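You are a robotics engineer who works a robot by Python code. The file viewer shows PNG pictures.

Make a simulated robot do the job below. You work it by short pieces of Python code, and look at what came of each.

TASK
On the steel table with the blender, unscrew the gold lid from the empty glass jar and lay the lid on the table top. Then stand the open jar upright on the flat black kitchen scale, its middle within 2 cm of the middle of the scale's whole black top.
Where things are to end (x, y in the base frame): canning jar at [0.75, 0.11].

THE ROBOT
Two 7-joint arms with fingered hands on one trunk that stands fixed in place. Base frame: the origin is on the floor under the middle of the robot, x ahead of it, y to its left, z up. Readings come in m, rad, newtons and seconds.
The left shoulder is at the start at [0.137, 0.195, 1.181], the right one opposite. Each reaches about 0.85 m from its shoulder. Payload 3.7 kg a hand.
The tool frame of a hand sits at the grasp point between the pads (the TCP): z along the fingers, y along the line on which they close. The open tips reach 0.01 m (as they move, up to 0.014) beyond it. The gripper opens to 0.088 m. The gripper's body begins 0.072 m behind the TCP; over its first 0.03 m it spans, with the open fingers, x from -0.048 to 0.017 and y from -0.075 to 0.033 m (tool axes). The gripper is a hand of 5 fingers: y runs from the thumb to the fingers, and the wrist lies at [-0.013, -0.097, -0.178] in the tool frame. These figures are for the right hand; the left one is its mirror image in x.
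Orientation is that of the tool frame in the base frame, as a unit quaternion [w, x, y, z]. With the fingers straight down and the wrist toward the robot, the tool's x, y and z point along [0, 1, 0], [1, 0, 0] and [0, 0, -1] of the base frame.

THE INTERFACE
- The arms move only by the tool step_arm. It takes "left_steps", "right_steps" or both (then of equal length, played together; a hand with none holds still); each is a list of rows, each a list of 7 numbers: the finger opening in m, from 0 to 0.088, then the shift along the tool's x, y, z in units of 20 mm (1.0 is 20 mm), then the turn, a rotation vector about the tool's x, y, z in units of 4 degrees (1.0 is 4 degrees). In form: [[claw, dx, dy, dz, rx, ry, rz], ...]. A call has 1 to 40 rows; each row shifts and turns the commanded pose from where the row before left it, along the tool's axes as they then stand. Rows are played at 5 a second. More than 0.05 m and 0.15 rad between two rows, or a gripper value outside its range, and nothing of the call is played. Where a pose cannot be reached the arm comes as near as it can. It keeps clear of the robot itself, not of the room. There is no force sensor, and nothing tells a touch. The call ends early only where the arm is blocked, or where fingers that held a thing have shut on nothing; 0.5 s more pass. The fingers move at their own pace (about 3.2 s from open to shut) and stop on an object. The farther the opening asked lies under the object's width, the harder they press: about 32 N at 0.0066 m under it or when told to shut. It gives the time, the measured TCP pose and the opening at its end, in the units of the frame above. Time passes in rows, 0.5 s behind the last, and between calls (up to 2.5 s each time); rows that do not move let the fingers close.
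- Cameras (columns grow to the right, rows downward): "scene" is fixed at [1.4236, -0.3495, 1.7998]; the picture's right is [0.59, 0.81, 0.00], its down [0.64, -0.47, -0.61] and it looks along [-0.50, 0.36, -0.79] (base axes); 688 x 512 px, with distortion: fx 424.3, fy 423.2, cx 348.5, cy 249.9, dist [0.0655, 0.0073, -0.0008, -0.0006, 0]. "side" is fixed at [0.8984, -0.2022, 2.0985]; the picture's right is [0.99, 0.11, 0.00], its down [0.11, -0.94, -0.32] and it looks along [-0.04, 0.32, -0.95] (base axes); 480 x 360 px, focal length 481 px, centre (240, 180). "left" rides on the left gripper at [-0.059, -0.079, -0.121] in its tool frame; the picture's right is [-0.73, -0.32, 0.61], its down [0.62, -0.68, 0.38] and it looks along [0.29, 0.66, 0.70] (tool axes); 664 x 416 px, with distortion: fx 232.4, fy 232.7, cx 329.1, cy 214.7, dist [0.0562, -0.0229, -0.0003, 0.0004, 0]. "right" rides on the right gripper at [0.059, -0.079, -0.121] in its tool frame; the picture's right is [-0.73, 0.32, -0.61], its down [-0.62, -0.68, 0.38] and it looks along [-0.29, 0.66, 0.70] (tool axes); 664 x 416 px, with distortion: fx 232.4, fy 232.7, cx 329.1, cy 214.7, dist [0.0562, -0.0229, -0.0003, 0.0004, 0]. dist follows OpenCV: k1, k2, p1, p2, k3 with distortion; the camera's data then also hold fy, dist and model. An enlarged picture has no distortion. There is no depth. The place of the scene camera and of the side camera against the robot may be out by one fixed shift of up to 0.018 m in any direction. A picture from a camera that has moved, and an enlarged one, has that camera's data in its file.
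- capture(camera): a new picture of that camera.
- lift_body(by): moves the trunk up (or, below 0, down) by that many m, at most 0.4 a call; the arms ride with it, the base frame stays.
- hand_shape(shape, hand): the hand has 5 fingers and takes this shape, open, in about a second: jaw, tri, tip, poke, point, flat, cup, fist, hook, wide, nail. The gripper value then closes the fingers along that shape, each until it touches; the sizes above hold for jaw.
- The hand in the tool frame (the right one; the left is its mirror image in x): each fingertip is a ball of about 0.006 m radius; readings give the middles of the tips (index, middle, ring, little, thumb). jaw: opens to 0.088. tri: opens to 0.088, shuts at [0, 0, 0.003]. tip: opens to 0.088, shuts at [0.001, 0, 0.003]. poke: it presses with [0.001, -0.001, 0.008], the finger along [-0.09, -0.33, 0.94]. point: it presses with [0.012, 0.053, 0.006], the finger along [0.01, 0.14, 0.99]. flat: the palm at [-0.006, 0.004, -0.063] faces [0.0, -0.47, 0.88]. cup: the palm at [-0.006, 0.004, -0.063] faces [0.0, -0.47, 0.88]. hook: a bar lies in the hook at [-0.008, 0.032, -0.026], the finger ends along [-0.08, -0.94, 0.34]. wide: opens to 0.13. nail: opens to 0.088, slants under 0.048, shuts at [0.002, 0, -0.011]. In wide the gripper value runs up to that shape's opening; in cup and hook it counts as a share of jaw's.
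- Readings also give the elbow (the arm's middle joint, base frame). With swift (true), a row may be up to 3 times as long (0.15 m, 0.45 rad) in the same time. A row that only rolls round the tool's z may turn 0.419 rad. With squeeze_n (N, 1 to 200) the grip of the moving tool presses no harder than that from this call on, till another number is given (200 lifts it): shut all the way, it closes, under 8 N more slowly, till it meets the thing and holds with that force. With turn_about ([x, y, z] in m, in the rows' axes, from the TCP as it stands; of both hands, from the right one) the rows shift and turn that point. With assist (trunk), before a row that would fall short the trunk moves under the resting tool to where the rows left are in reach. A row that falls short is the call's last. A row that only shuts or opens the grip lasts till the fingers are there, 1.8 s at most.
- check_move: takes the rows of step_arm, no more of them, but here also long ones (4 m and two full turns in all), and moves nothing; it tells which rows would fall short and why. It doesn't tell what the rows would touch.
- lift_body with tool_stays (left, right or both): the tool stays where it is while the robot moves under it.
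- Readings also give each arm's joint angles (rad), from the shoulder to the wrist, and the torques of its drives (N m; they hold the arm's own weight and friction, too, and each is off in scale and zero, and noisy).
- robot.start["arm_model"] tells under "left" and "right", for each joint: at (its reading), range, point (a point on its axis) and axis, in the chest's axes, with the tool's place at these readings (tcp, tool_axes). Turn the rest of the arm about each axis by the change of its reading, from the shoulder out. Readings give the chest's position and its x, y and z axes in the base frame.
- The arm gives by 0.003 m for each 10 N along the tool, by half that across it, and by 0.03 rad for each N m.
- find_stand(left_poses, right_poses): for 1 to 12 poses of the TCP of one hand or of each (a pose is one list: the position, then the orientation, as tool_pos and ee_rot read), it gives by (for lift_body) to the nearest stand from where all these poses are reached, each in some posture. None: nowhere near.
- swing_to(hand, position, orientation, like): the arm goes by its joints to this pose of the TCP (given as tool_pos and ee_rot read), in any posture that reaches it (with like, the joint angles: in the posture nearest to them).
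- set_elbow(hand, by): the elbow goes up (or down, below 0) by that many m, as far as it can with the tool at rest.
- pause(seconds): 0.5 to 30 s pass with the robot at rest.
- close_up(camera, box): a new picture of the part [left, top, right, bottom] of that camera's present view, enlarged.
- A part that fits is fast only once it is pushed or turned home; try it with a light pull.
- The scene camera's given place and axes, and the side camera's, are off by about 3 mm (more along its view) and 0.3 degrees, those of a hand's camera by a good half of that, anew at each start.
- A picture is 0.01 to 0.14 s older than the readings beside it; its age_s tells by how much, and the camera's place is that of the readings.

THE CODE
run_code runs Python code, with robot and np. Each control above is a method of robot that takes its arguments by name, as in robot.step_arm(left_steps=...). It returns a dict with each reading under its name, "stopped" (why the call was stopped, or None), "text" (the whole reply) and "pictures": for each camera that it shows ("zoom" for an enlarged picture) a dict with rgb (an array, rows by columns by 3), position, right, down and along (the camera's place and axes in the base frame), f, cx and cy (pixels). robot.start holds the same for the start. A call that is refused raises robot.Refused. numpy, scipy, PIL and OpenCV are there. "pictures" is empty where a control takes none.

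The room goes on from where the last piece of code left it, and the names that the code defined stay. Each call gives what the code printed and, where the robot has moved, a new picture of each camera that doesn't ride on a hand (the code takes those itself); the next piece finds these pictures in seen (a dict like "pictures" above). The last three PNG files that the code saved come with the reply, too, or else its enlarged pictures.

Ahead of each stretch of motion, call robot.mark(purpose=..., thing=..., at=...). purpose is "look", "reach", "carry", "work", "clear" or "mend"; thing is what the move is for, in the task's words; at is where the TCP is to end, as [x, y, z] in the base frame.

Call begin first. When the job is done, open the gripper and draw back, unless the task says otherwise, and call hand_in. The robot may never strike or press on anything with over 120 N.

Request:
begin()

```text
The code runs in /workdir/runs/start0.
clock: 0.0
left_tool_pos: [0.3902, 0.3747, 1.1496]
left_ee_rot: [0.0, 0.707, 0.707, 0.0]
left_width: 0.0879
left_shape: jaw
left_fingertips: [[-0.0058, 0.0483, 0.0018], [0.0096, 0.0494, 0.0036], [0.0233, 0.0507, 0.0002], [0.0363, 0.0476, -0.016], [-0.0004, -0.0498, 0.0003]]
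left_joint angles: [0.082, 1.243, 1.084, 2.405, 1.569, -1.857, 0.56]
left_joint torques: [2.12, 13.26, 4.7, -1.63, -0.22, 0.57, 0.15]
left_elbow: [0.1339, 0.518, 1.0962]
right_tool_pos: [0.605, -0.0756, 1.1451]
right_ee_rot: [0.0, 0.707, 0.707, -0.001]
right_width: 0.0877
right_shape: jaw
right_fingertips: [[0.0059, 0.0485, 0.0021], [-0.0097, 0.0496, 0.0029], [-0.0231, 0.0502, -0.0002], [-0.0353, 0.0484, -0.0157], [0.0008, -0.0496, 0.0007]]
right_joint angles: [1.803, 0.56, -1.035, 1.944, -2.1, 1.859, -2.0]
right_joint torques: [16.42, -0.93, 7.06, -0.52, -0.32, -0.21, -0.02]
right_elbow: [0.4353, -0.3491, 1.1776]
trunk travel left (down, up): [-0.202, 0.214]
chest position: [0.1186, -0.0007, 1.187]
chest axes: [[0.9558, 0.0004, -0.2941], [-0.0004, 1.0, 0.0], [0.2941, 0.0001, 0.9558]]
at 0 s; pictures: scene, side
```

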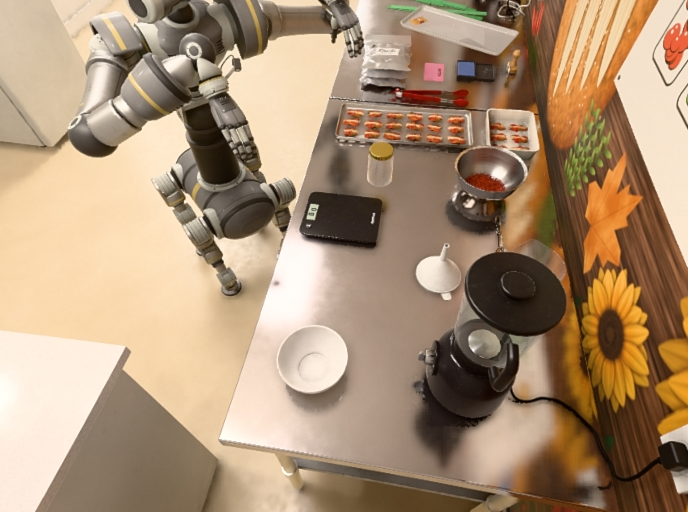

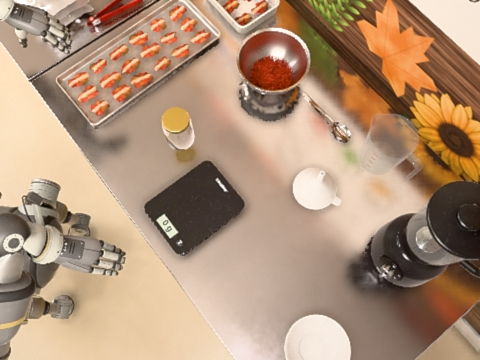

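```python
import json
from PIL import Image
s=robot.start
print(s.keys())
print(json.dumps(s['arm_model'],default=lambda o: np.asarray(o).tolist()))
for k,p in s['pictures'].items():
    print(k,{a:b for a,b in p.items() if a!='rgb'})
z1=robot.close_up(camera='scene',box=[285,125,435,255])
z2=robot.close_up(camera='side',box=[130,95,260,265])
for z in(z1,z2):
    p=z['pictures']['zoom'];print(p['rgb'].shape,{a:b for a,b in p.items() if a!='rgb'})
```

```text
dict_keys(['stopped', 'text', 'clock', 'left_tool_pos', 'left_ee_rot', 'left_width', 'left_shape', 'left_fingertips', 'left_joint angles', 'left_joint torques', 'left_elbow', 'right_tool_pos', 'right_ee_rot', 'right_width', 'right_shape', 'right_fingertips', 'right_joint angles', 'right_joint torques', 'right_elbow', 'trunk travel left (down, up)', 'chest position', 'chest axes', 'pictures', 'arm_model'])
{"left": {"at": [0.08186, 1.24302, 1.08333, 2.40489, 1.56957, -1.85668, 0.56077], "range": [[-1.15192, 2.96706], [-0.40143, 2.56563], [-2.56563, 2.56563], [0.03491, 2.51327], [-2.86234, 2.86234], [-2.00713, 2.00713], [-3.00197, 3.00197]], "point": [[0.02, 0.125, 0.0], [0.02, 0.195, 0.0], [0.0226, 0.2895, -0.032], [0.0407, 0.5186, -0.0806], [0.0745, 0.4939, 0.0133], [0.1263, 0.3873, 0.1853], [0.1709, 0.3873, 0.153]], "axis": [[0.0, -1.0, 0.0], [0.9966, 0.0, 0.0818], [-0.0263, -0.9468, 0.3208], [0.9169, -0.1507, -0.3697], [-0.2481, 0.5102, -0.8235], [-0.3117, -0.8469, -0.4308], [-0.81, -0.0002, 0.5864]], "slides": [false, false, false, false, false, false, false], "tcp": [0.2712, 0.3747, 0.0438], "tool_axes": [[-0.0003, 1.0, 0.0], [0.9558, 0.0002, 0.294], [0.294, 0.0001, -0.9558]]}, "right": {"at": [1.80205, 0.56095, -1.03568, 1.94517, -2.09911, 1.8579, -1.99945], "range": [[-1.15192, 2.96706], [-0.40143, 2.56563], [-2.56563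, 2.56563], [0.03491, 2.51327], [-2.86234, 2.86234], [-2.00713, 2.00713], [-3.00197, 3.00197]], "point": [[0.02, -0.125, 0.0], [0.02, -0.195, 0.0], [0.1023, -0.2481, 0.0194], [0.3041, -0.3502, 0.0826], [0.3312, -0.2713, 0.1427], [0.3321, -0.089, 0.2448], [0.3766, -0.089, 0.2125]], "axis": [[0.0, -1.0, 0.0], [0.2293, 0.0, -0.9734], [0.8242, -0.532, 0.1941], [-0.4613, -0.4319, 0.775], [0.0043, 0.8724, 0.4887], [-0.5338, 0.4153, -0.7366], [0.8098, 0.0001, -0.5868]], "slides": [false, false, false, false, false, false, false], "tcp": [0.4769, -0.0764, 0.1032], "tool_axes": [[-0.0003, 1.0, -0.0003], [0.9559, 0.0004, 0.2936], [0.2936, -0.0002, -0.9559]]}}
scene {'position': array([ 1.4236, -0.3495,  1.7998]), 'right': array([0.5896, 0.8077, 0.    ]), 'down': array([ 0.6369, -0.465 , -0.6149]), 'along': array([-0.4967,  0.3626, -0.7886]), 'f': 424.3, 'cx': 348.5, 'cy': 249.9, 'fy': 423.2, 'dist': array([ 0.0655,  0.0073, -0.0008, -0.0006,  0.    ]), 'model': 'radial', 'age_s': 0.045}
right {'position': array([ 0.5258, -0.017 ,  1.2673]), 'right': array([ 0.3237, -0.7255,  0.6073]), 'down': array([-0.6811, -0.6242, -0.3827]), 'along': array([ 0.6568, -0.2897, -0.6962]), 'f': 232.4, 'cx': 329.1, 'cy': 214.7, 'fy': 232.7, 'dist': array([ 0.0562, -0.0229, -0.0003,  0.0004,  0.    ]), 'model': 'radial', 'age_s': 0.03}
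left {'position': array([0.3106, 0.3165, 1.2699]), 'right': array([-0.3229, -0.7264, -0.6066]), 'down': array([-0.6821,  0.6229, -0.3829]), 'along': array([ 0.656 ,  0.2901, -0.6967]), 'f': 232.4, 'cx': 329.1, 'cy': 214.7, 'fy': 232.7, 'dist': array([ 0.0562, -0.0229, -0.0003,  0.0004,  0.    ]), 'model': 'radial', 'age_s': 0.045}
side {'position': array([ 0.8984, -0.2022,  2.0985]), 'right': array([0.9937, 0.1123, 0.    ]), 'down': array([ 0.1063, -0.9412, -0.3208]), 'along': array([-0.036 ,  0.3188, -0.9471]), 'f': 480.6, 'cx': 240.0, 'cy': 180.0, 'age_s': 0.028}
(510, 688, 3) {'position': array([ 1.4236, -0.3495,  1.7998]), 'right': array([0.5896, 0.8077, 0.    ]), 'down': array([ 0.6369, -0.465 , -0.6149]), 'along': array([-0.4967,  0.3626, -0.7886]), 'f': 1669.4, 'cx': 298.9, 'cy': 489.5, 'age_s': 0.045}
(360, 480, 3) {'position': array([ 0.8984, -0.2022,  2.0985]), 'right': array([0.9937, 0.1123, 0.    ]), 'down': array([ 0.1063, -0.9412, -0.3208]), 'along': array([-0.036 ,  0.3188, -0.9471]), 'f': 1017.8, 'cx': 335.3, 'cy': 180.0, 'age_s': 0.028}
at 0 s; pictures: 002_zoom.png, 003_zoom.png
```

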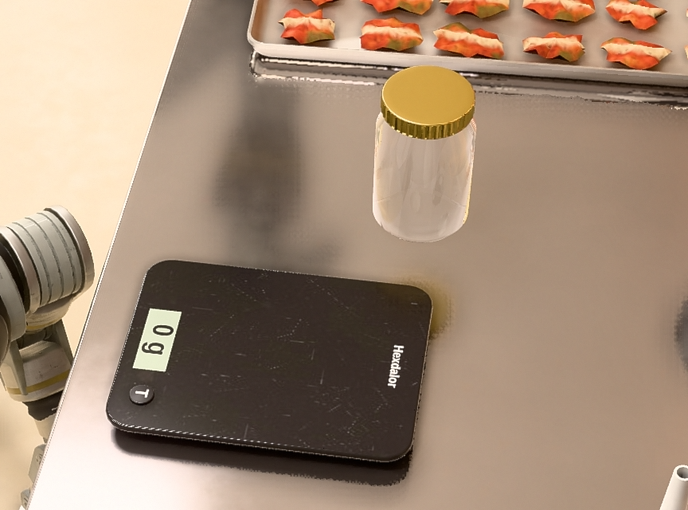

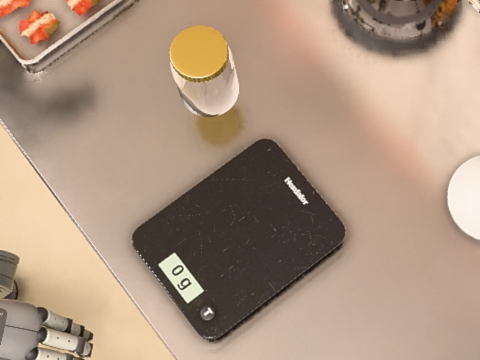

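```python
import cv2
from scipy.spatial.transform import Rotation as R
def ray(p,u,v):
    fy=p.get('fy',p['f'])
    if 'dist' in p:
        K=np.array([[p['f'],0,p['cx']],[0,fy,p['cy']],[0,0,1]])
        x,y=cv2.undistortPoints(np.array([[[u,v]]],float),K,np.array(p['dist']))[0,0]
    else: x,y=(u-p['cx'])/p['f'],(v-p['cy'])/fy
    d=np.array(p['along'])+x*np.array(p['right'])+y*np.array(p['down'])
    return np.array(p['position']),d/np.linalg.norm(d)
def proj(p,X):
    X=np.atleast_2d(X)-p['position']
    c=np.stack([X@p['right'],X@p['down'],X@p['along']],1)
    K=np.array([[p['f'],0,p['cx']],[0,p.get('fy',p['f']),p['cy']],[0,0,1]])
    return cv2.projectPoints(c,np.zeros(3),np.zeros(3),K,np.array(p.get('dist',np.zeros(5))))[0][:,0]
def tri(*rs):
    A=np.zeros((3,3));b=np.zeros(3)
    for o,d in rs:
        M=np.eye(3)-np.outer(d,d);A+=M;b+=M@o
    X=np.linalg.solve(A,b)
    return X,[np.linalg.norm(np.cross(X-o,d)) for o,d in rs]
def onz(p,u,v,z):
    o,d=ray(p,u,v);return o+d*(z-o[2])/d[2]
def save(p,n,k=1):
    im=Image.fromarray(p['rgb']);im.resize((int(im.width*k),int(im.height*k)),Image.LANCZOS).save(n)
np.set_printoptions(precision=4,suppress=True)
A=z1['pictures']['zoom'];B=z2['pictures']['zoom']
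print('lid',tri(ray(A,428,95),ray(B,199,52)))
print('T',tri(ray(A,141,393),ray(B,207.5,313)))
print('disp',tri(ray(A,149,309),ray(B,171,254)),tri(ray(A,182,311),ray(B,171,254)),tri(ray(A,167,372),ray(B,204,291)),tri(ray(A,133,369),ray(B,188,303)))
L0=robot.capture(camera='left')['pictures']['left'];R0=robot.capture(camera='right')['pictures']['right']
save(L0,'l.png',1.5);save(R0,'r.png',1.5)
J1=robot.close_up(camera='scene',box=[340,130,420,195])['pictures']['zoom'];save(J1,'j1.png',1.5)
J2=robot.close_up(camera='side',box=[140,100,220,160])['pictures']['zoom']
```

```text
lid (array([0.679 , 0.3097, 1.004 ]), [np.float64(0.002350745939288648), np.float64(0.0023507459392883706)])
T (array([0.722 , 0.02  , 0.9041]), [np.float64(0.0029178404268704076), np.float64(0.0029178404268704375)])
disp (array([0.6661, 0.0748, 0.9139]), [np.float64(0.006705428099524529), np.float64(0.0067054280995246076)]) (array([0.6666, 0.0895, 0.8983]), [np.float64(0.004696060137778017), np.float64(0.004696060137778045)]) (array([0.7134, 0.047 , 0.9008]), [np.float64(0.003406884875731806), np.float64(0.003406884875731749)]) (array([0.6963, 0.0297, 0.9004]), [np.float64(0.002590195515449351), np.float64(0.0025901955154493746)])
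at 0 s; pictures: l.png, r.png, j1.png
```

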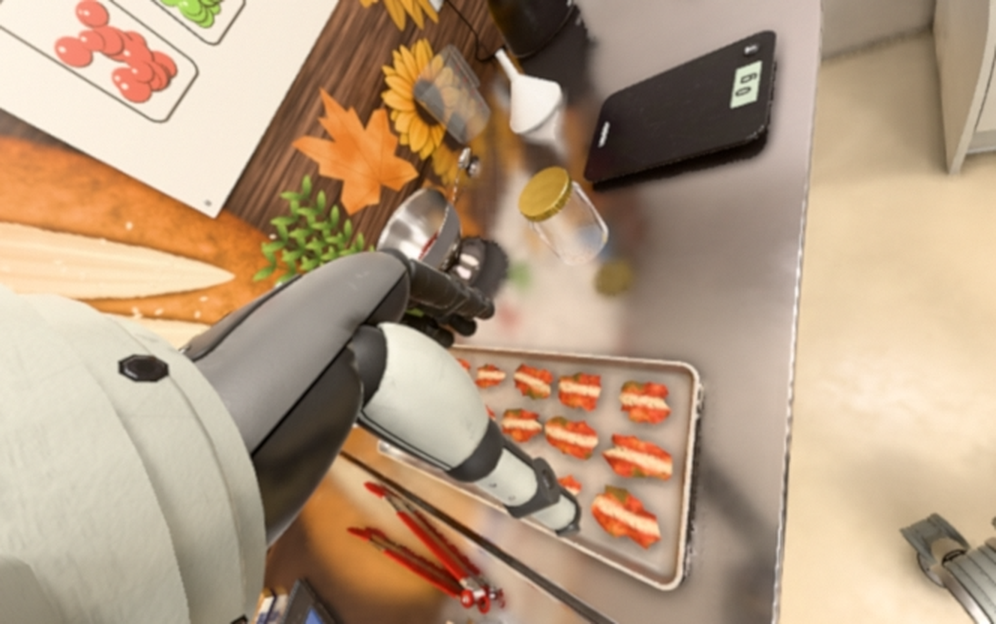

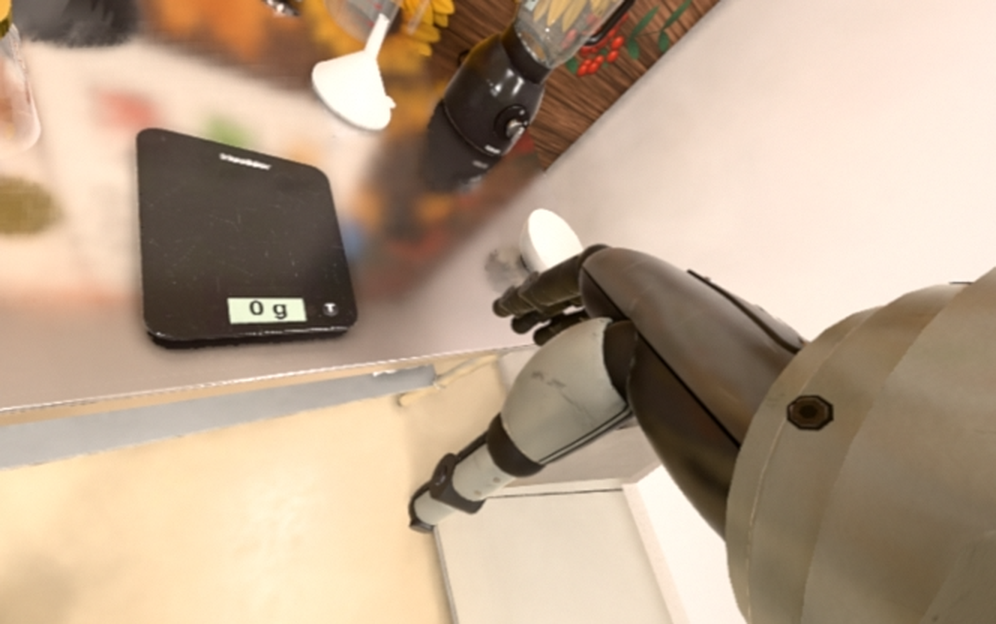

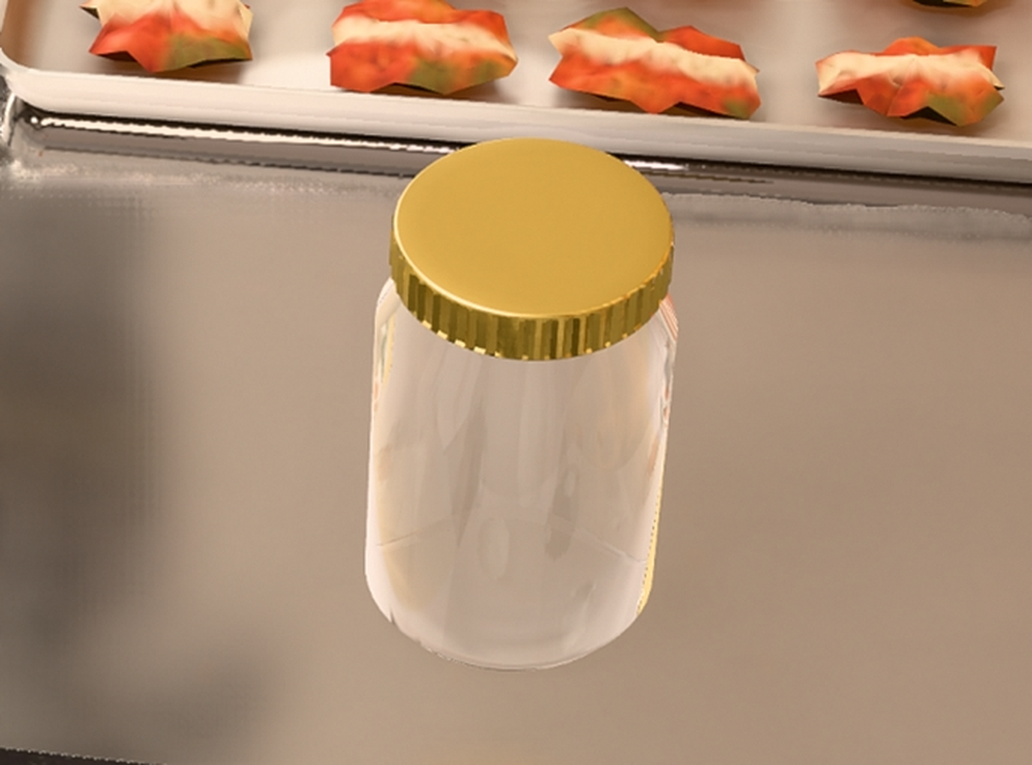

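```python
LJ=robot.close_up(camera='left',box=[320,100,440,185])['pictures']['zoom'];save(LJ,'lj.png',1.5)
LS=robot.close_up(camera='left',box=[370,10,540,135])['pictures']['zoom'];save(LS,'ls.png',1.5)
RS=robot.close_up(camera='right',box=[70,75,260,240])['pictures']['zoom'];save(RS,'rs.png',1.5)
for p in (LJ,LS,RS,J1,J2): print(p['rgb'].shape,p['f'],p['cx'],p['cy'])
```

```text
(415, 664, 3) 1149.5 83.6 559.6
(415, 664, 3) 794.7 -84.8 678.3
(415, 664, 3) 595.9 740.8 350.4
(510, 688, 3) 3347.1 96.1 942.2
(360, 480, 3) 2883.8 600.0 480.0
at 0 s; pictures: lj.png, ls.png, rs.png
```

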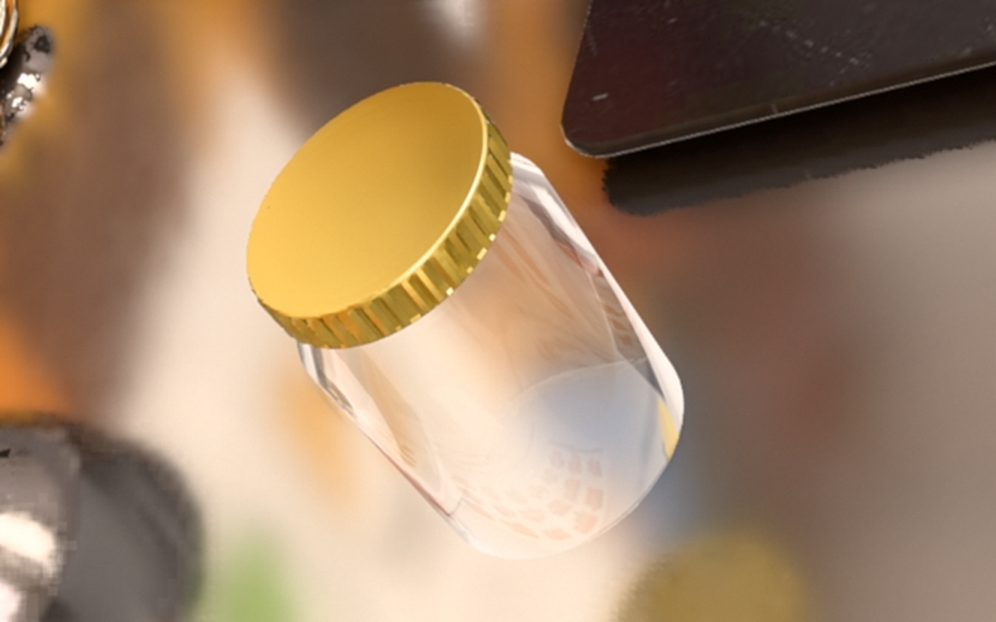

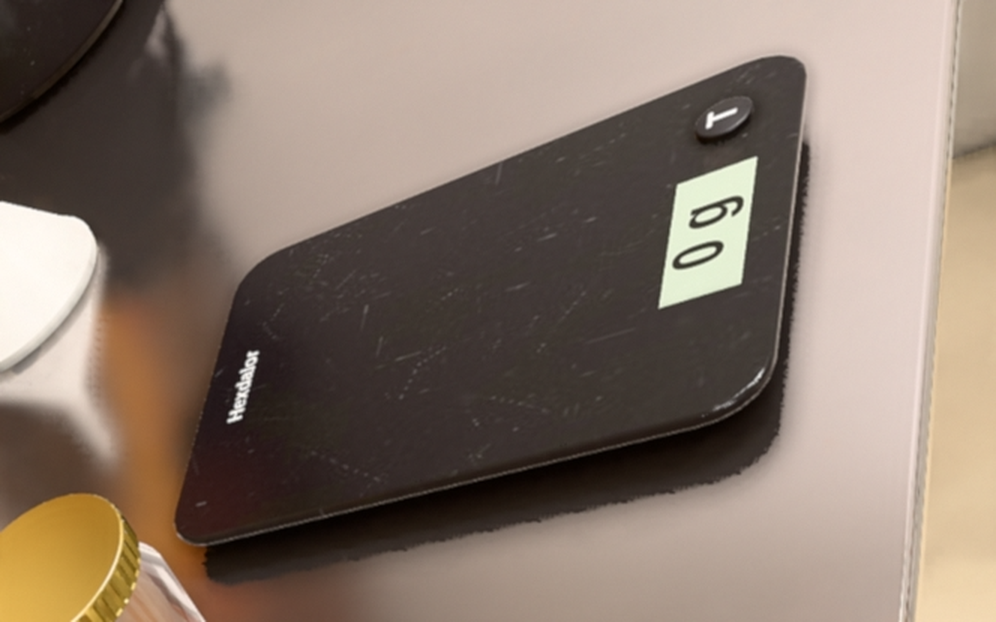

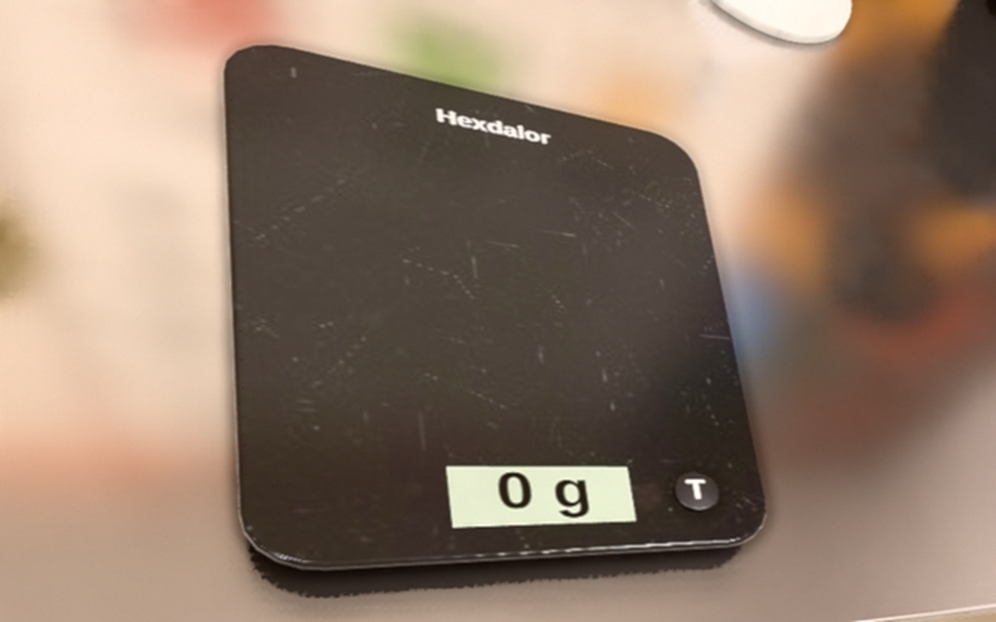

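```python
def r15(p,u,v): return ray(p,(u+.5)/1.5-.5,(v+.5)/1.5-.5)
pts={'TL':[(659,308),(446,466),(182,311),(172,253)],'TR':[(677,183),(627,467),(167,372),(204,291)],'BR':[(757,157),(636,520),(133,368),(188,303)],'BL':[(741,284),(452,527),(149,309),(158,264)],'H':[(236,422),(437,116),(398,346),(286,178)],'r':[(252,350),(550,137),(391,388),(306,204)]}
for k,(l,r,a,b) in pts.items():
    X,e=tri(r15(LS,*l),r15(RS,*r));Y,f=tri(ray(A,*a),ray(B,*b))
    print(k,X,np.round(e,4),Y,np.round(f,4),X-Y)
def gold(p):
    h=cv2.cvtColor(p['rgb'],cv2.COLOR_RGB2HSV)
    return h
print(tri(r15(LJ,367,199),r15(J1,532,227)),tri(r15(LJ,367,199),ray(B,199,52)))
save(J2,'j2.png',2)
```

```text
TL [0.6755 0.0778 0.8989] [0.0018 0.0018] [0.6675 0.0899 0.8991] [0.0039 0.0039] [ 0.008  -0.0121 -0.0002]
TR [0.7178 0.0353 0.8993] [0.0016 0.0016] [0.7134 0.047  0.9008] [0.0034 0.0034] [ 0.0044 -0.0116 -0.0015]
BR [0.7015 0.0184 0.8981] [0.002 0.002] [0.6966 0.0296 0.9018] [0.0027 0.0027] [ 0.0049 -0.0112 -0.0037]
BL [0.6586 0.0609 0.8984] [0.0018 0.0018] [0.6525 0.0725 0.9   ] [0.0021 0.0021] [ 0.0061 -0.0117 -0.0016]
H [0.7967 0.1864 0.8987] [0.0018 0.0018] [0.7925 0.1985 0.9014] [0.0021 0.0021] [ 0.0042 -0.0121 -0.0027]
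r [0.8257 0.158  0.9002] [0.0018 0.0018] [0.8216 0.1683 0.9015] [0.0028 0.0028] [ 0.0041 -0.0103 -0.0013]
(array([0.6782, 0.3046, 1.0027]), [np.float64(0.0073353976607724025), np.float64(0.007335397660772568)]) (array([0.6766, 0.3029, 1.0021]), [np.float64(0.005099813341751713), np.float64(0.005099813341751734)])
at 0 s; pictures: j2.png
```

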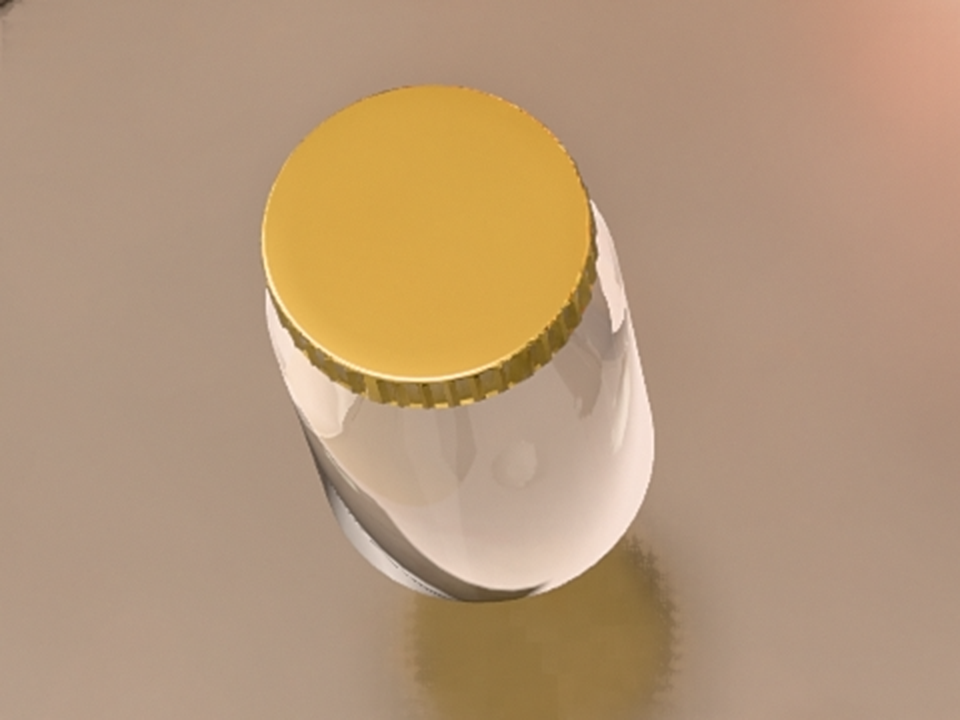

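```python
from scipy.optimize import least_squares
def c15(u,v,k=1.5): return ((u+.5)/k-.5,(v+.5)/k-.5)
obs=[]
names=list(pts)+['lid','T']
for k,(l,r,a,b) in pts.items():
    obs+=[(k,'left',LS,c15(*l)),(k,'right',RS,c15(*r)),(k,'scene',A,a),(k,'side',B,b)]
obs+=[('lid','left',LJ,c15(367,199)),('lid','scene',J1,c15(532,227)),('lid','side',J2,c15(427,233,2)),('T','left',LS,c15(723,116)),('T','right',RS,c15(696,490)),('T','scene',A,(141,393)),('T','side',B,(207.5,313))]
cams=['left','right','scene','side']
def corr(p,c):
    q=dict(p);Rm=R.from_rotvec(c[3:]).as_matrix()
    q['position']=np.array(p['position'])+c[:3]
    for k in('right','down','along'):q[k]=Rm@np.array(p[k])
    return q
def unpack(x):
    C={c:x[6*i:6*i+6].copy() for i,c in enumerate(cams)}
    for c in('scene','side'):C[c][:3]+=x[24:27]
    return C,dict(zip(names,x[27:].reshape(-1,3)))
def res(x):
    C,P=unpack(x);r=[]
    for k,c,p,uv in obs: r+=list((proj(corr(p,C[c]),P[k])[0]-uv)/1.2)
    for i,c in enumerate(cams):
        k=.55 if i<2 else 1
        r+=list(x[6*i:6*i+3]/(.002*k))+list(x[6*i+3:6*i+6]/(.004*k))
    return np.array(r+list(x[24:27]/.01))
x0=np.r_[np.zeros(27),np.tile([.7,.1,.9],len(names))]
sol=least_squares(res,x0);C,P=unpack(sol.x);print(sol.cost,C,P)
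def fx(p,c): return corr(p,C[c])
def circ(c,r,n=60):
    t=np.linspace(0,2*np.pi,n);return np.array(c)+r*np.stack([np.cos(t),np.sin(t),0*t],1)
def overlay(p,curves,n,k=1.5):
    im=cv2.resize(p['rgb'],None,fx=k,fy=k,interpolation=cv2.INTER_CUBIC)
    for c in curves:
        uv=(proj(p,c)+.5)*k-.5
        cv2.polylines(im,[np.round(uv*16).astype(np.int32)],False,(0,0,255),1,cv2.LINE_AA,4)
    Image.fromarray(im).save(n)
c=P['lid']
cv=[circ(c,.0325),circ(c-[0,0,.014],.0335),circ(c-[0,0,.035],.0365),circ(c-[0,0,.115],.0365),circ(c-[0,0,.125],.032)]
overlay(fx(LJ,'left'),cv,'a.png');overlay(fx(J1,'scene'),cv,'b.png');overlay(fx(J2,'side'),cv,'c.png',2)
```

```text
10.294630117980168 {'left': array([ 0.0006,  0.0006,  0.0006,  0.0006, -0.0011,  0.0007]), 'right': array([-0.0007, -0.0005, -0.0005, -0.001 ,  0.0015, -0.0005]), 'scene': array([ 0.002 , -0.0086, -0.0064, -0.0027,  0.0003,  0.0011]), 'side': array([ 0.0023, -0.0079, -0.0072,  0.0009, -0.0036,  0.0041])} {'TL': array([0.6754, 0.0778, 0.899 ]), 'TR': array([0.7187, 0.0354, 0.8986]), 'BR': array([0.7016, 0.0184, 0.8982]), 'BL': array([0.6588, 0.0607, 0.8982]), 'H': array([0.7972, 0.1866, 0.8981]), 'r': array([0.8265, 0.1578, 0.899 ]), 'lid': array([0.6817, 0.2993, 0.9974]), 'T': array([0.7271, 0.0094, 0.9007])}
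at 0 s; pictures: a.png, b.png, c.png
```

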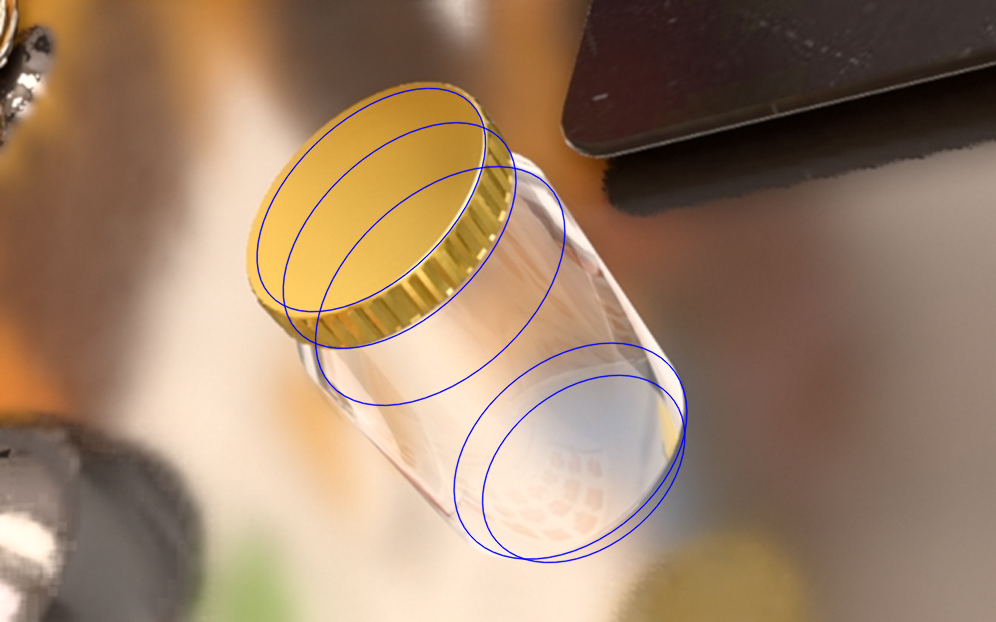

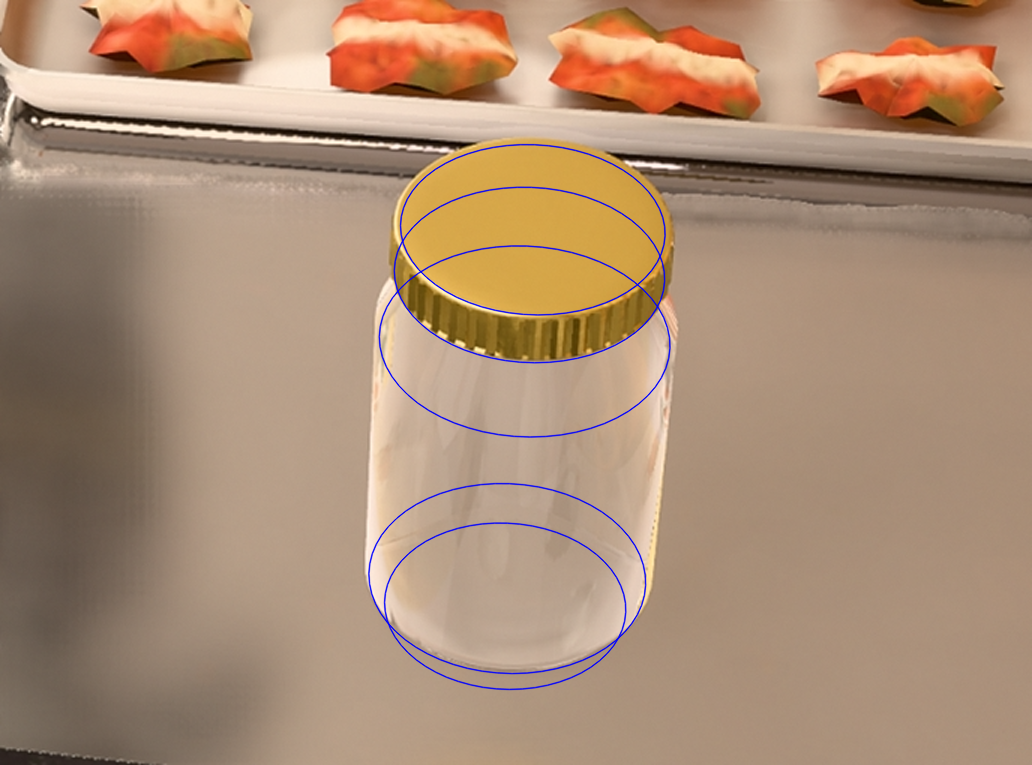

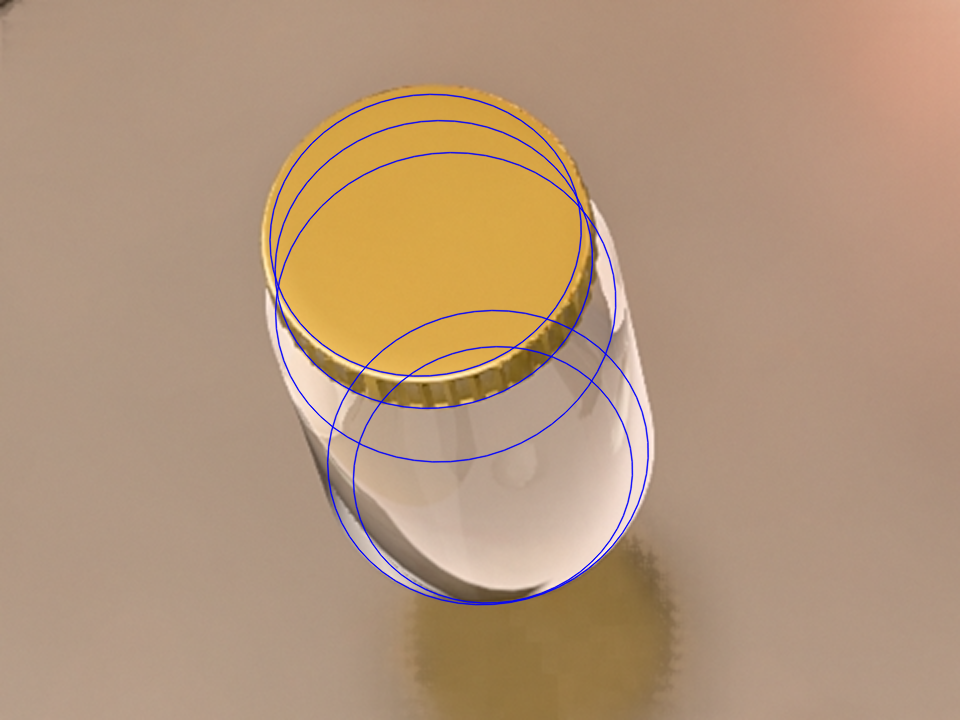

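```python
# table height from the lid's mirror image
for p,cn,uv in((L0,'left',c15(613,277)),(B,'side',(219,123))):
    o,d=ray(fx(p,cn),*uv);X,e=tri((o,d),(P['lid'],np.array([0,0,1.])));print(X,e,(X[2]+P['lid'][2]-.0065)/2)
def ortho(p,z,x0=.35,x1=1.05,y0=-.1,y1=.6,res=.0007):
    xs=np.arange(x0,x1,res);ys=np.arange(y1,y0,-res)
    X,Y=np.meshgrid(xs,ys);uv=proj(p,np.stack([X.ravel(),Y.ravel(),np.full(X.size,z)],1)).astype(np.float32)
    im=cv2.remap(p['rgb'],uv[:,0].reshape(X.shape),uv[:,1].reshape(X.shape),cv2.INTER_CUBIC)
    for g in np.arange(np.ceil(x0/.05)*.05,x1,.05):
        u=int((g-x0)/res);cv2.line(im,(u,0),(u,im.shape[0]),(0,120,255),1);cv2.putText(im,f'{g:.2f}',(u+2,12),0,.4,(0,0,255))
    for g in np.arange(np.ceil(y0/.05)*.05,y1,.05):
        v=int((y1-g)/res);cv2.line(im,(0,v),(im.shape[1],v),(0,120,255),1);cv2.putText(im,f'{g:.2f}',(2,v-2),0,.4,(0,0,255))
    return im
S0=s['pictures']
Image.fromarray(ortho(fx(S0['side'],'side'),.88)).save('o.png')
Image.fromarray(ortho(fx(RS,'right'),.898,.6,.9,-.04,.26,.0004)).save('o2.png')
```

```text
[0.6817 0.2978 0.7736] [np.float64(0.0014388253648936337), np.float64(0.0014388253648937343)] 0.8822583649094841
[0.6821 0.2994 0.7714] [np.float64(0.00036498978098860785), np.float64(0.0003649897809886531)] 0.8811190327548256
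at 0 s; pictures: o.png, o2.png
```

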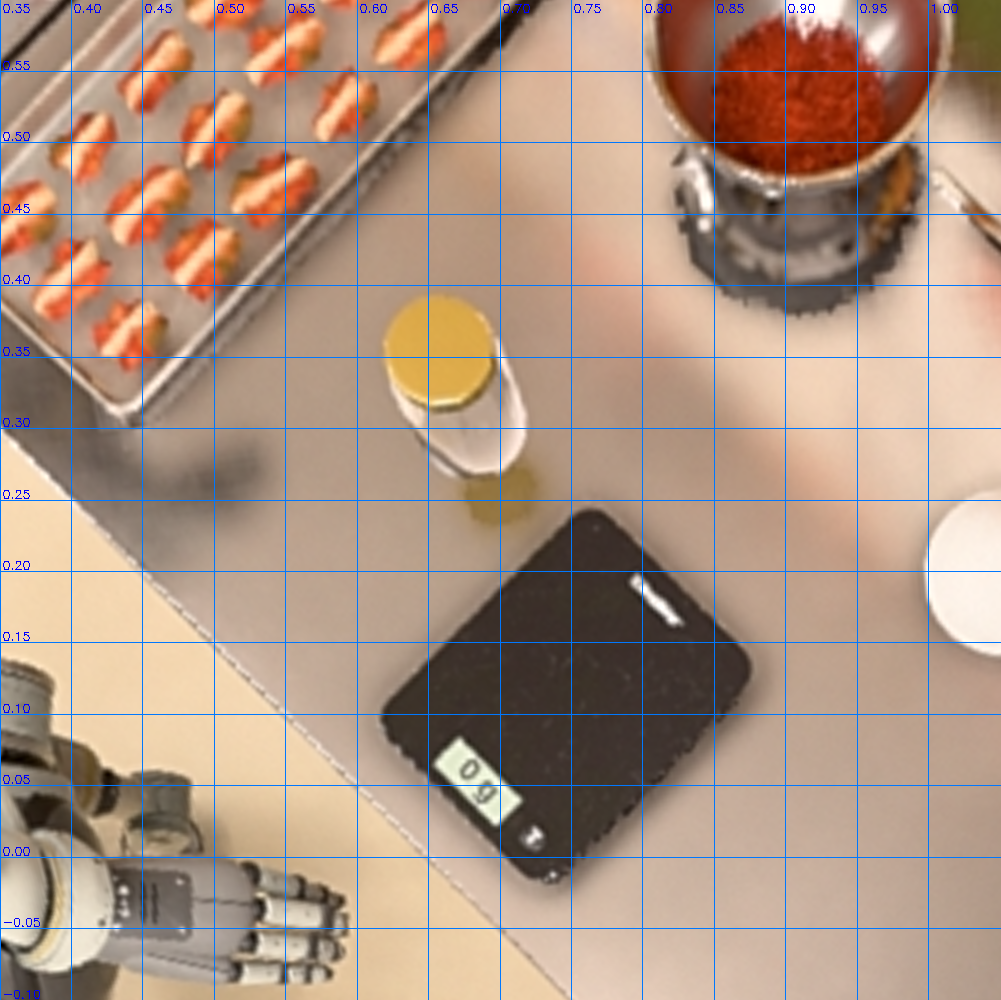

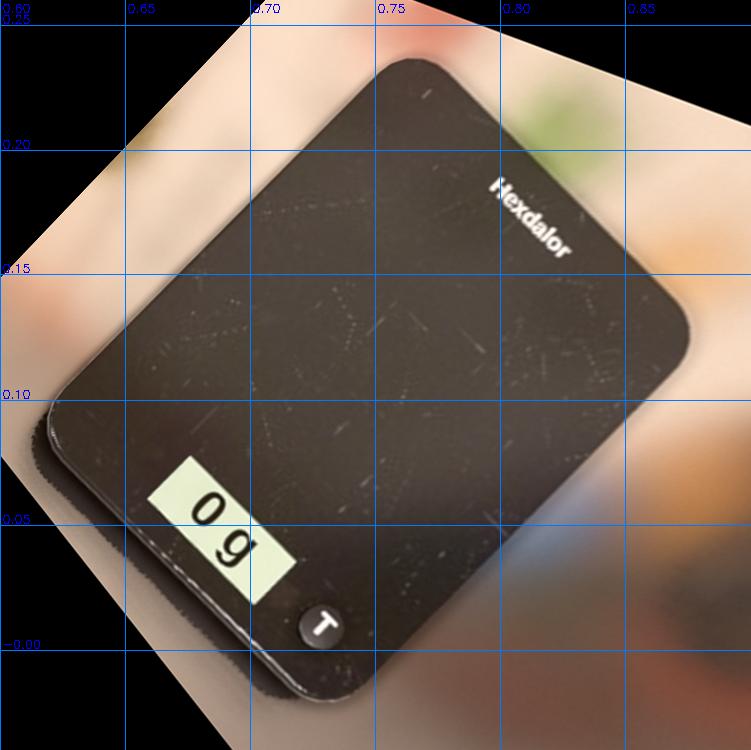

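```python
AM=s['arm_model']
CP=np.array(s['chest position']);CA=np.array(s['chest axes']).T
def fk(h,q,cp=None,ca=None,full=False):
    cp=CP if cp is None else cp;ca=CA if ca is None else ca
    m=AM[h];Rm=np.eye(3);t=np.zeros(3);ps=[];ax=[]
    for i in range(7):
        a=np.array(m['axis'][i]);a=a/np.linalg.norm(a);p=np.array(m['point'][i])
        ps.append(cp+ca@(Rm@p+t));ax.append(ca@Rm@a)
        th=q[i]-m['at'][i];K=np.array([[0,-a[2],a[1]],[a[2],0,-a[0]],[-a[1],a[0],0]])
        Ri=np.eye(3)+np.sin(th)*K+(1-np.cos(th))*K@K
        t=t+Rm@(p-Ri@p);Rm=Rm@Ri
    pos=cp+ca@(Rm@np.array(m['tcp'])+t);Ro=ca@Rm@np.array(m['tool_axes']).T
    return (pos,Ro,np.array(ps),np.array(ax)) if full else (pos,Ro)
def ik(h,pos,Ro,q0,cp=None,w=.01):
    rg=np.array(AM[h]['range'])
    def f(q):
        p,r=fk(h,q,cp);return np.r_[(p-pos)*5,R.from_matrix(r@Ro.T).as_rotvec(),w*(q-q0)]
    def jac(q):
        p,r,ps,ax=fk(h,q,cp,full=True);return np.vstack([5*np.cross(ax,p-ps).T,ax.T,w*np.eye(7)])
    so=least_squares(f,np.clip(q0,rg[:,0]+.06,rg[:,1]-.06),jac,bounds=(rg[:,0]+.05,rg[:,1]-.05),max_nfev=60)
    return so.x,np.linalg.norm(so.fun[:6])
def Rz(d): return R.from_euler('z',d,degrees=True).as_matrix()
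DOWN=np.array([[0,1,0],[1,0,0],[0,0,-1.]]).T
def down(yaw): return Rz(yaw)@DOWN
def side(h,az,pitch):
    z=np.array([np.cos(np.radians(pitch)),0,-np.sin(np.radians(pitch))]);y=np.array([0,-1. if h=='right' else 1.,0])
    return Rz(az)@np.stack([np.cross(y,z),y,z],1)
def quat(Rm): x=R.from_matrix(Rm).as_quat();return [x[3],x[0],x[1],x[2]]
def mat(q): return R.from_quat([q[1],q[2],q[3],q[0]]).as_matrix()
JAR=P['lid'].copy()
for h in('left','right'):
    q0=np.array(s[h+'_joint angles']);print(h,fk(h,q0,full=True)[2])
    qs,e=ik(h,JAR-[0,0,.004],down(0),q0)
    for sg in(-1,1):
        q=qs
        for y in range(0,200,20):
            q,e=ik(h,JAR-[0,0,.004],down(sg*y),q)
            print(h,sg*y,q.round(2),round(e,3),fk(h,q,full=True)[2][3])
            if e>.03:break
```

```text
left [[0.1377 0.1243 1.1811]
 [0.1376 0.1943 1.1811]
 [0.1307 0.2888 1.1498]
 [0.1336 0.5179 1.098 ]
 [0.1935 0.4932 1.1779]
 [0.2935 0.3867 1.3271]
 [0.3267 0.3867 1.2831]]
left 0 [-0.89  2.12  1.03  1.72  1.24 -0.85  0.87] 0.0 [0.3254 0.4645 1.2396]
left -20 [-0.96  2.08  1.11  1.64  1.55 -0.75  0.26] 0.0 [0.319  0.4713 1.2258]
left -40 [-1.09  2.09  1.27  1.5   1.9  -0.83 -0.37] 0.0 [0.3253 0.4695 1.2076]
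left -60 [-1.1   2.16  1.27  1.32  2.21 -0.99 -0.92] 0.0 [0.3448 0.4551 1.2077]
left -80 [-1.1   2.28  1.21  1.1   2.41 -1.23 -1.35] 0.0 [0.373  0.4296 1.211 ]
left -100 [-1.1   2.43  1.12  0.86  2.54 -1.48 -1.74] 0.0 [0.4052 0.3917 1.2138]
left -120 [-1.1   2.52  1.06  0.76  2.54 -1.66 -2.05] 0.052 [0.421  0.3681 1.2151]
left 0 [-0.89  2.12  1.03  1.72  1.24 -0.85  0.87] 0.0 [0.3254 0.4645 1.2396]
left 20 [-0.89  2.19  1.02  1.75  1.1  -1.06  1.32] 0.0 [0.3417 0.4509 1.2457]
left 40 [-0.9   2.28  1.03  1.71  1.1  -1.28  1.66] 0.0 [0.3642 0.4295 1.2519]
left 60 [-0.93  2.39  1.04  1.62  1.19 -1.47  1.93] 0.0 [0.3874 0.4038 1.2543]
left 80 [-0.97  2.48  1.05  1.47  1.31 -1.64  2.17] 0.0 [0.4084 0.3773 1.2509]
left 100 [-1.1   2.52  1.25  1.32  1.32 -1.86  2.37] 0.024 [0.4214 0.3663 1.2204]
left 120 [-1.1   2.52  1.26  1.25  1.47 -1.91  2.64] 0.113 [0.4214 0.3663 1.2206]
right [[ 0.1378 -0.1257  1.1811]
 [ 0.1378 -0.1957  1.1811]
 [ 0.2222 -0.2487  1.1755]
 [ 0.4338 -0.3505  1.1768]
 [ 0.4774 -0.2716  1.2264]
 [ 0.5081 -0.0894  1.3239]
 [ 0.5412 -0.0894  1.28  ]]
right 0 [ 1.83 -0.35 -1.57  0.9  -2.25  1.22 -1.79] 0.219 [ 0.4396 -0.0529  1.1684]
right 0 [ 1.83 -0.35 -1.57  0.9  -2.25  1.22 -1.79] 0.219 [ 0.4396 -0.0529  1.1684]
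at 0 s; pictures: none, as the robot has not moved
```

```python
rng=np.random.default_rng(0)
q0=np.array(s['right_joint angles'])
for dz in(0,-.08):
  for az in(50,65,80,95):
    for pit in(10,20):
        Ro=side('right',az,pit);pos=np.array([JAR[0],JAR[1],.945])
        q=q0;p0,r0=fk('right',q0,CP+[0,0,dz]);rv=R.from_matrix(Ro@r0.T).as_rotvec()
        for t in np.linspace(0,1,15):
            q,e=ik('right',p0+(pos-p0)*t,R.from_rotvec(rv*t).as_matrix()@r0,q,CP+[0,0,dz])
        ps=fk('right',q,CP+[0,0,dz],full=True)[2]
        print(dz,az,pit,q.round(2),round(e,3),ps[3],ps[5])
for az in(50,65,80,95):
    r=robot.find_stand(right_poses=[[JAR[0],JAR[1],.945]+quat(side('right',az,15)),[.748,.108,.963]+quat(side('right',az-15,15))],left_poses=[list(JAR-[0,0,.004])+quat(down(y)) for y in(-80,0,80)])
    print(az,r['text'])
```

```text
0 50 10 [ 1.86 -0.35 -2.17  1.18 -2.81  1.12  0.36] 0.195 [ 0.4415 -0.0578  1.1611] [0.4987 0.2035 1.0069]
0 50 20 [ 1.8  -0.35 -2.08  1.12 -2.81  1.12  0.16] 0.09 [ 0.4393 -0.0565  1.1446] [0.5012 0.2149 1.0109]
0 65 10 [ 1.95 -0.35 -2.27  1.19 -2.81  0.89  0.42] 0.213 [ 0.4429 -0.0595  1.1851] [0.5184 0.1863 1.0143]
0 65 20 [ 1.93 -0.35 -2.26  1.16 -2.81  0.86  0.29] 0.078 [ 0.4428 -0.0593  1.1792] [0.5226 0.1879 1.0123]
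0 80 10 [ 0.89 -0.35 -0.62  1.07 -2.81  0.3  -1.91] 0.042 [ 0.3278 -0.0647  0.9395] [0.5629 0.1343 0.9602]
0 80 20 [ 0.94 -0.35 -0.61  1.08 -2.81  0.49 -1.97] 0.096 [ 0.3405 -0.0649  0.9499] [0.5746 0.1328 0.9878]
0 95 10 [ 1.29 -0.11 -1.3   0.94 -2.17  0.05 -1.74] 0.0 [ 0.4164 -0.1294  1.0091] [0.6006 0.1142 0.9635]
0 95 20 [ 1.23 -0.15 -1.09  1.   -2.34  0.34 -1.85] 0.0 [ 0.407  -0.1208  0.998 ] [0.6002 0.12   0.994 ]
-0.08 50 10 [ 1.97 -0.35 -2.1   1.23 -2.81  1.19  0.34] 0.075 [ 0.4413 -0.0568  1.1157] [0.4951 0.2149 0.9792]
-0.08 50 20 [ 1.87 -0.34 -1.93  1.17 -2.81  1.22  0.04] 0.0 [ 0.442  -0.0579  1.0901] [0.4973 0.2303 0.994 ]
-0.08 65 10 [ 2.12 -0.35 -2.27  1.28 -2.81  0.92  0.52] 0.1 [ 0.4377 -0.0596  1.1573] [0.5157 0.1855 0.9866]
-0.08 65 20 [ 2.04 -0.29 -2.15  1.27 -2.81  0.89  0.25] 0.0 [ 0.4479 -0.0774  1.1394] [0.5215 0.1849 0.9941]
-0.08 80 10 [ 0.96 -0.35 -0.6   1.22 -2.81  0.5  -1.85] 0.081 [ 0.3462 -0.0651  0.875 ] [0.5711 0.1291 0.9588]
-0.08 80 20 [ 1.66 -0.07 -1.57  1.24 -2.81  0.62 -0.63] 0.077 [ 0.4605 -0.1427  1.0327] [0.567  0.1462 1.0101]
-0.08 95 10 [ 1.24 -0.14 -0.98  1.12 -2.33  0.35 -1.79] 0.0 [ 0.4107 -0.1256  0.9216] [0.6007 0.1142 0.9635]
-0.08 95 20 [ 1.29 -0.14 -0.99  1.15 -2.43  0.54 -1.76] 0.0 [ 0.4191 -0.1233  0.9361] [0.6002 0.12   0.994 ]
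50 by: -0.1
65 by: -0.1
80 by: -0.1
95 by: -0.1
at 0 s; pictures: scene, side
```

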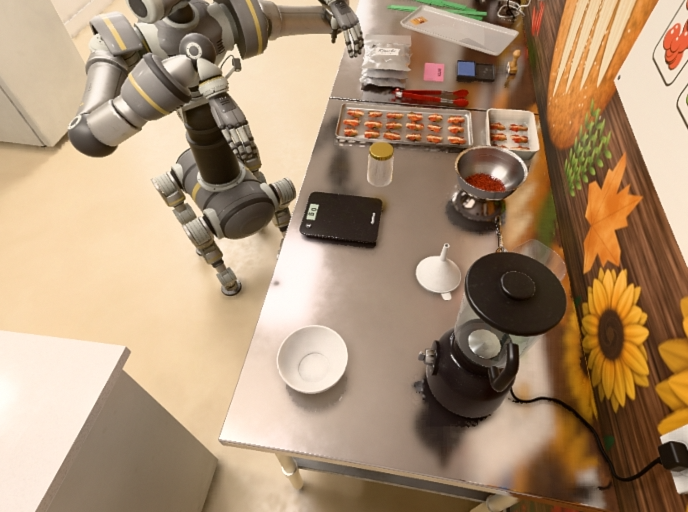

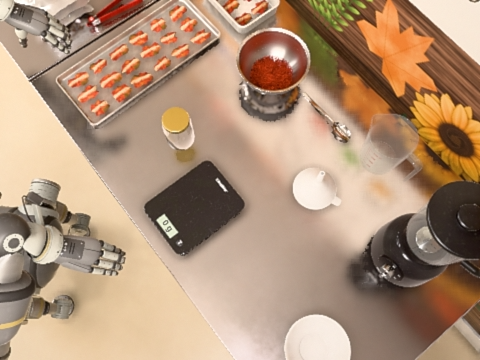

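```python
def rows_between(p0,R0,poses,claw):
    rows=[];p,Rm=np.array(p0,float),R0
    for i,(pn,Rn) in enumerate(poses):
        d=Rm.T@(np.array(pn)-p)/.02;rv=np.degrees(R.from_matrix(Rm.T@Rn).as_rotvec())/4
        c=claw[i] if hasattr(claw,'__len__') else claw
        rows.append([float(c)]+[float(v) for v in d]+[float(v) for v in rv]);p,Rm=np.array(pn,float),Rn
    return rows
def pose(r,h): return np.array(r[h+'_tool_pos']),mat(r[h+'_ee_rot'])
last=s
G=JAR-[0,0,.004]
for y0 in(-130,-110,-90):
    ps=[(G+[0,0,.06],down(y0)),(G,down(y0))]+[(G,down(y)) for y in range(y0+10,170,10)]
    r=robot.check_move(left_steps=rows_between(*pose(last,'left'),ps,.088));print(y0,r['text'],'\n')
for az in(85,95,105):
  for pit in (10,):
    Ro=side('right',az,pit);g=np.array([JAR[0],JAR[1],.945])+Ro[:,2]*.008
    R2=side('right',az-20,pit)
    ps=[(g-Ro[:,2]*.09,Ro),(g,Ro),(g+[0,0,.05],Ro),(np.array([.748,.108,.995]),R2),(np.array([.748,.108,.963]),R2),(np.array([.748,.108,.963])-R2[:,2]*.1,R2)]
    r=robot.check_move(right_steps=rows_between(*pose(last,'right'),ps,.088));print(az,r['text'],'\n')
print(r.keys())
```

```text
-130 left hand would fall short: row 1, 2, 3, 27, 28, 29, 30, 31 (row 1: joint 1, 2 at its end (1 is at the shoulder); short by 0.012 m and 0.087 rad; another posture of the arm reaches the last pose; with assist the robot looks for a place from which the rows are in reach)
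left fingertips at the last pose, as now bent (base frame): [[0.637, 0.321, 0.991], [0.632, 0.308, 0.99], [0.627, 0.295, 0.993], [0.624, 0.282, 1.009], [0.729, 0.282, 0.992]] 

-110 left hand would fall short: row 25, 26, 27, 28, 29 (row 25: joint 1, 2 at its end (1 is at the shoulder); short by 0.002 m and 0.192 rad; another posture of the arm reaches the last pose; with assist the robot looks for a place from which the rows are in reach)
left fingertips at the last pose, as now bent (base frame): [[0.637, 0.321, 0.991], [0.632, 0.308, 0.99], [0.627, 0.295, 0.993], [0.624, 0.282, 1.009], [0.729, 0.282, 0.992]] 

-90 left hand would fall short: row 23, 24, 25, 26, 27 (row 23: joint 1, 2 at its end (1 is at the shoulder); short by 0.002 m and 0.192 rad; another posture of the arm reaches the last pose; with assist the robot looks for a place from which the rows are in reach)
left fingertips at the last pose, as now bent (base frame): [[0.637, 0.321, 0.991], [0.632, 0.308, 0.99], [0.627, 0.295, 0.993], [0.624, 0.282, 1.009], [0.729, 0.282, 0.992]] 

85 right hand would fall short: row 4, 5 (row 4: the arm would meet the robot's body; short by 0.101 m and 0.175 rad; another posture of the arm reaches the last pose; with assist the robot looks for a place from which the rows are in reach)
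right fingertips at the last pose, as now bent (base frame): [[0.752, 0.0, 0.986], [0.752, -0.002, 0.972], [0.75, -0.007, 0.959], [0.74, -0.022, 0.948], [0.661, 0.04, 0.981]] 

95 every row is in reach
right fingertips at the last pose, as now bent (base frame): [[0.77, 0.002, 0.986], [0.771, 0.001, 0.972], [0.769, -0.004, 0.959], [0.763, -0.021, 0.948], [0.674, 0.026, 0.981]] 

105 every row is in reach
right fingertips at the last pose, as now bent (base frame): [[0.788, 0.008, 0.986], [0.789, 0.006, 0.972], [0.788, 0.001, 0.959], [0.785, -0.017, 0.948], [0.689, 0.015, 0.981]] 

dict_keys(['stopped', 'text', 'every row is in reach', 'right fingertips at the last pose, as now bent (base frame)', 'pictures'])
at 0 s; pictures: scene, side
```

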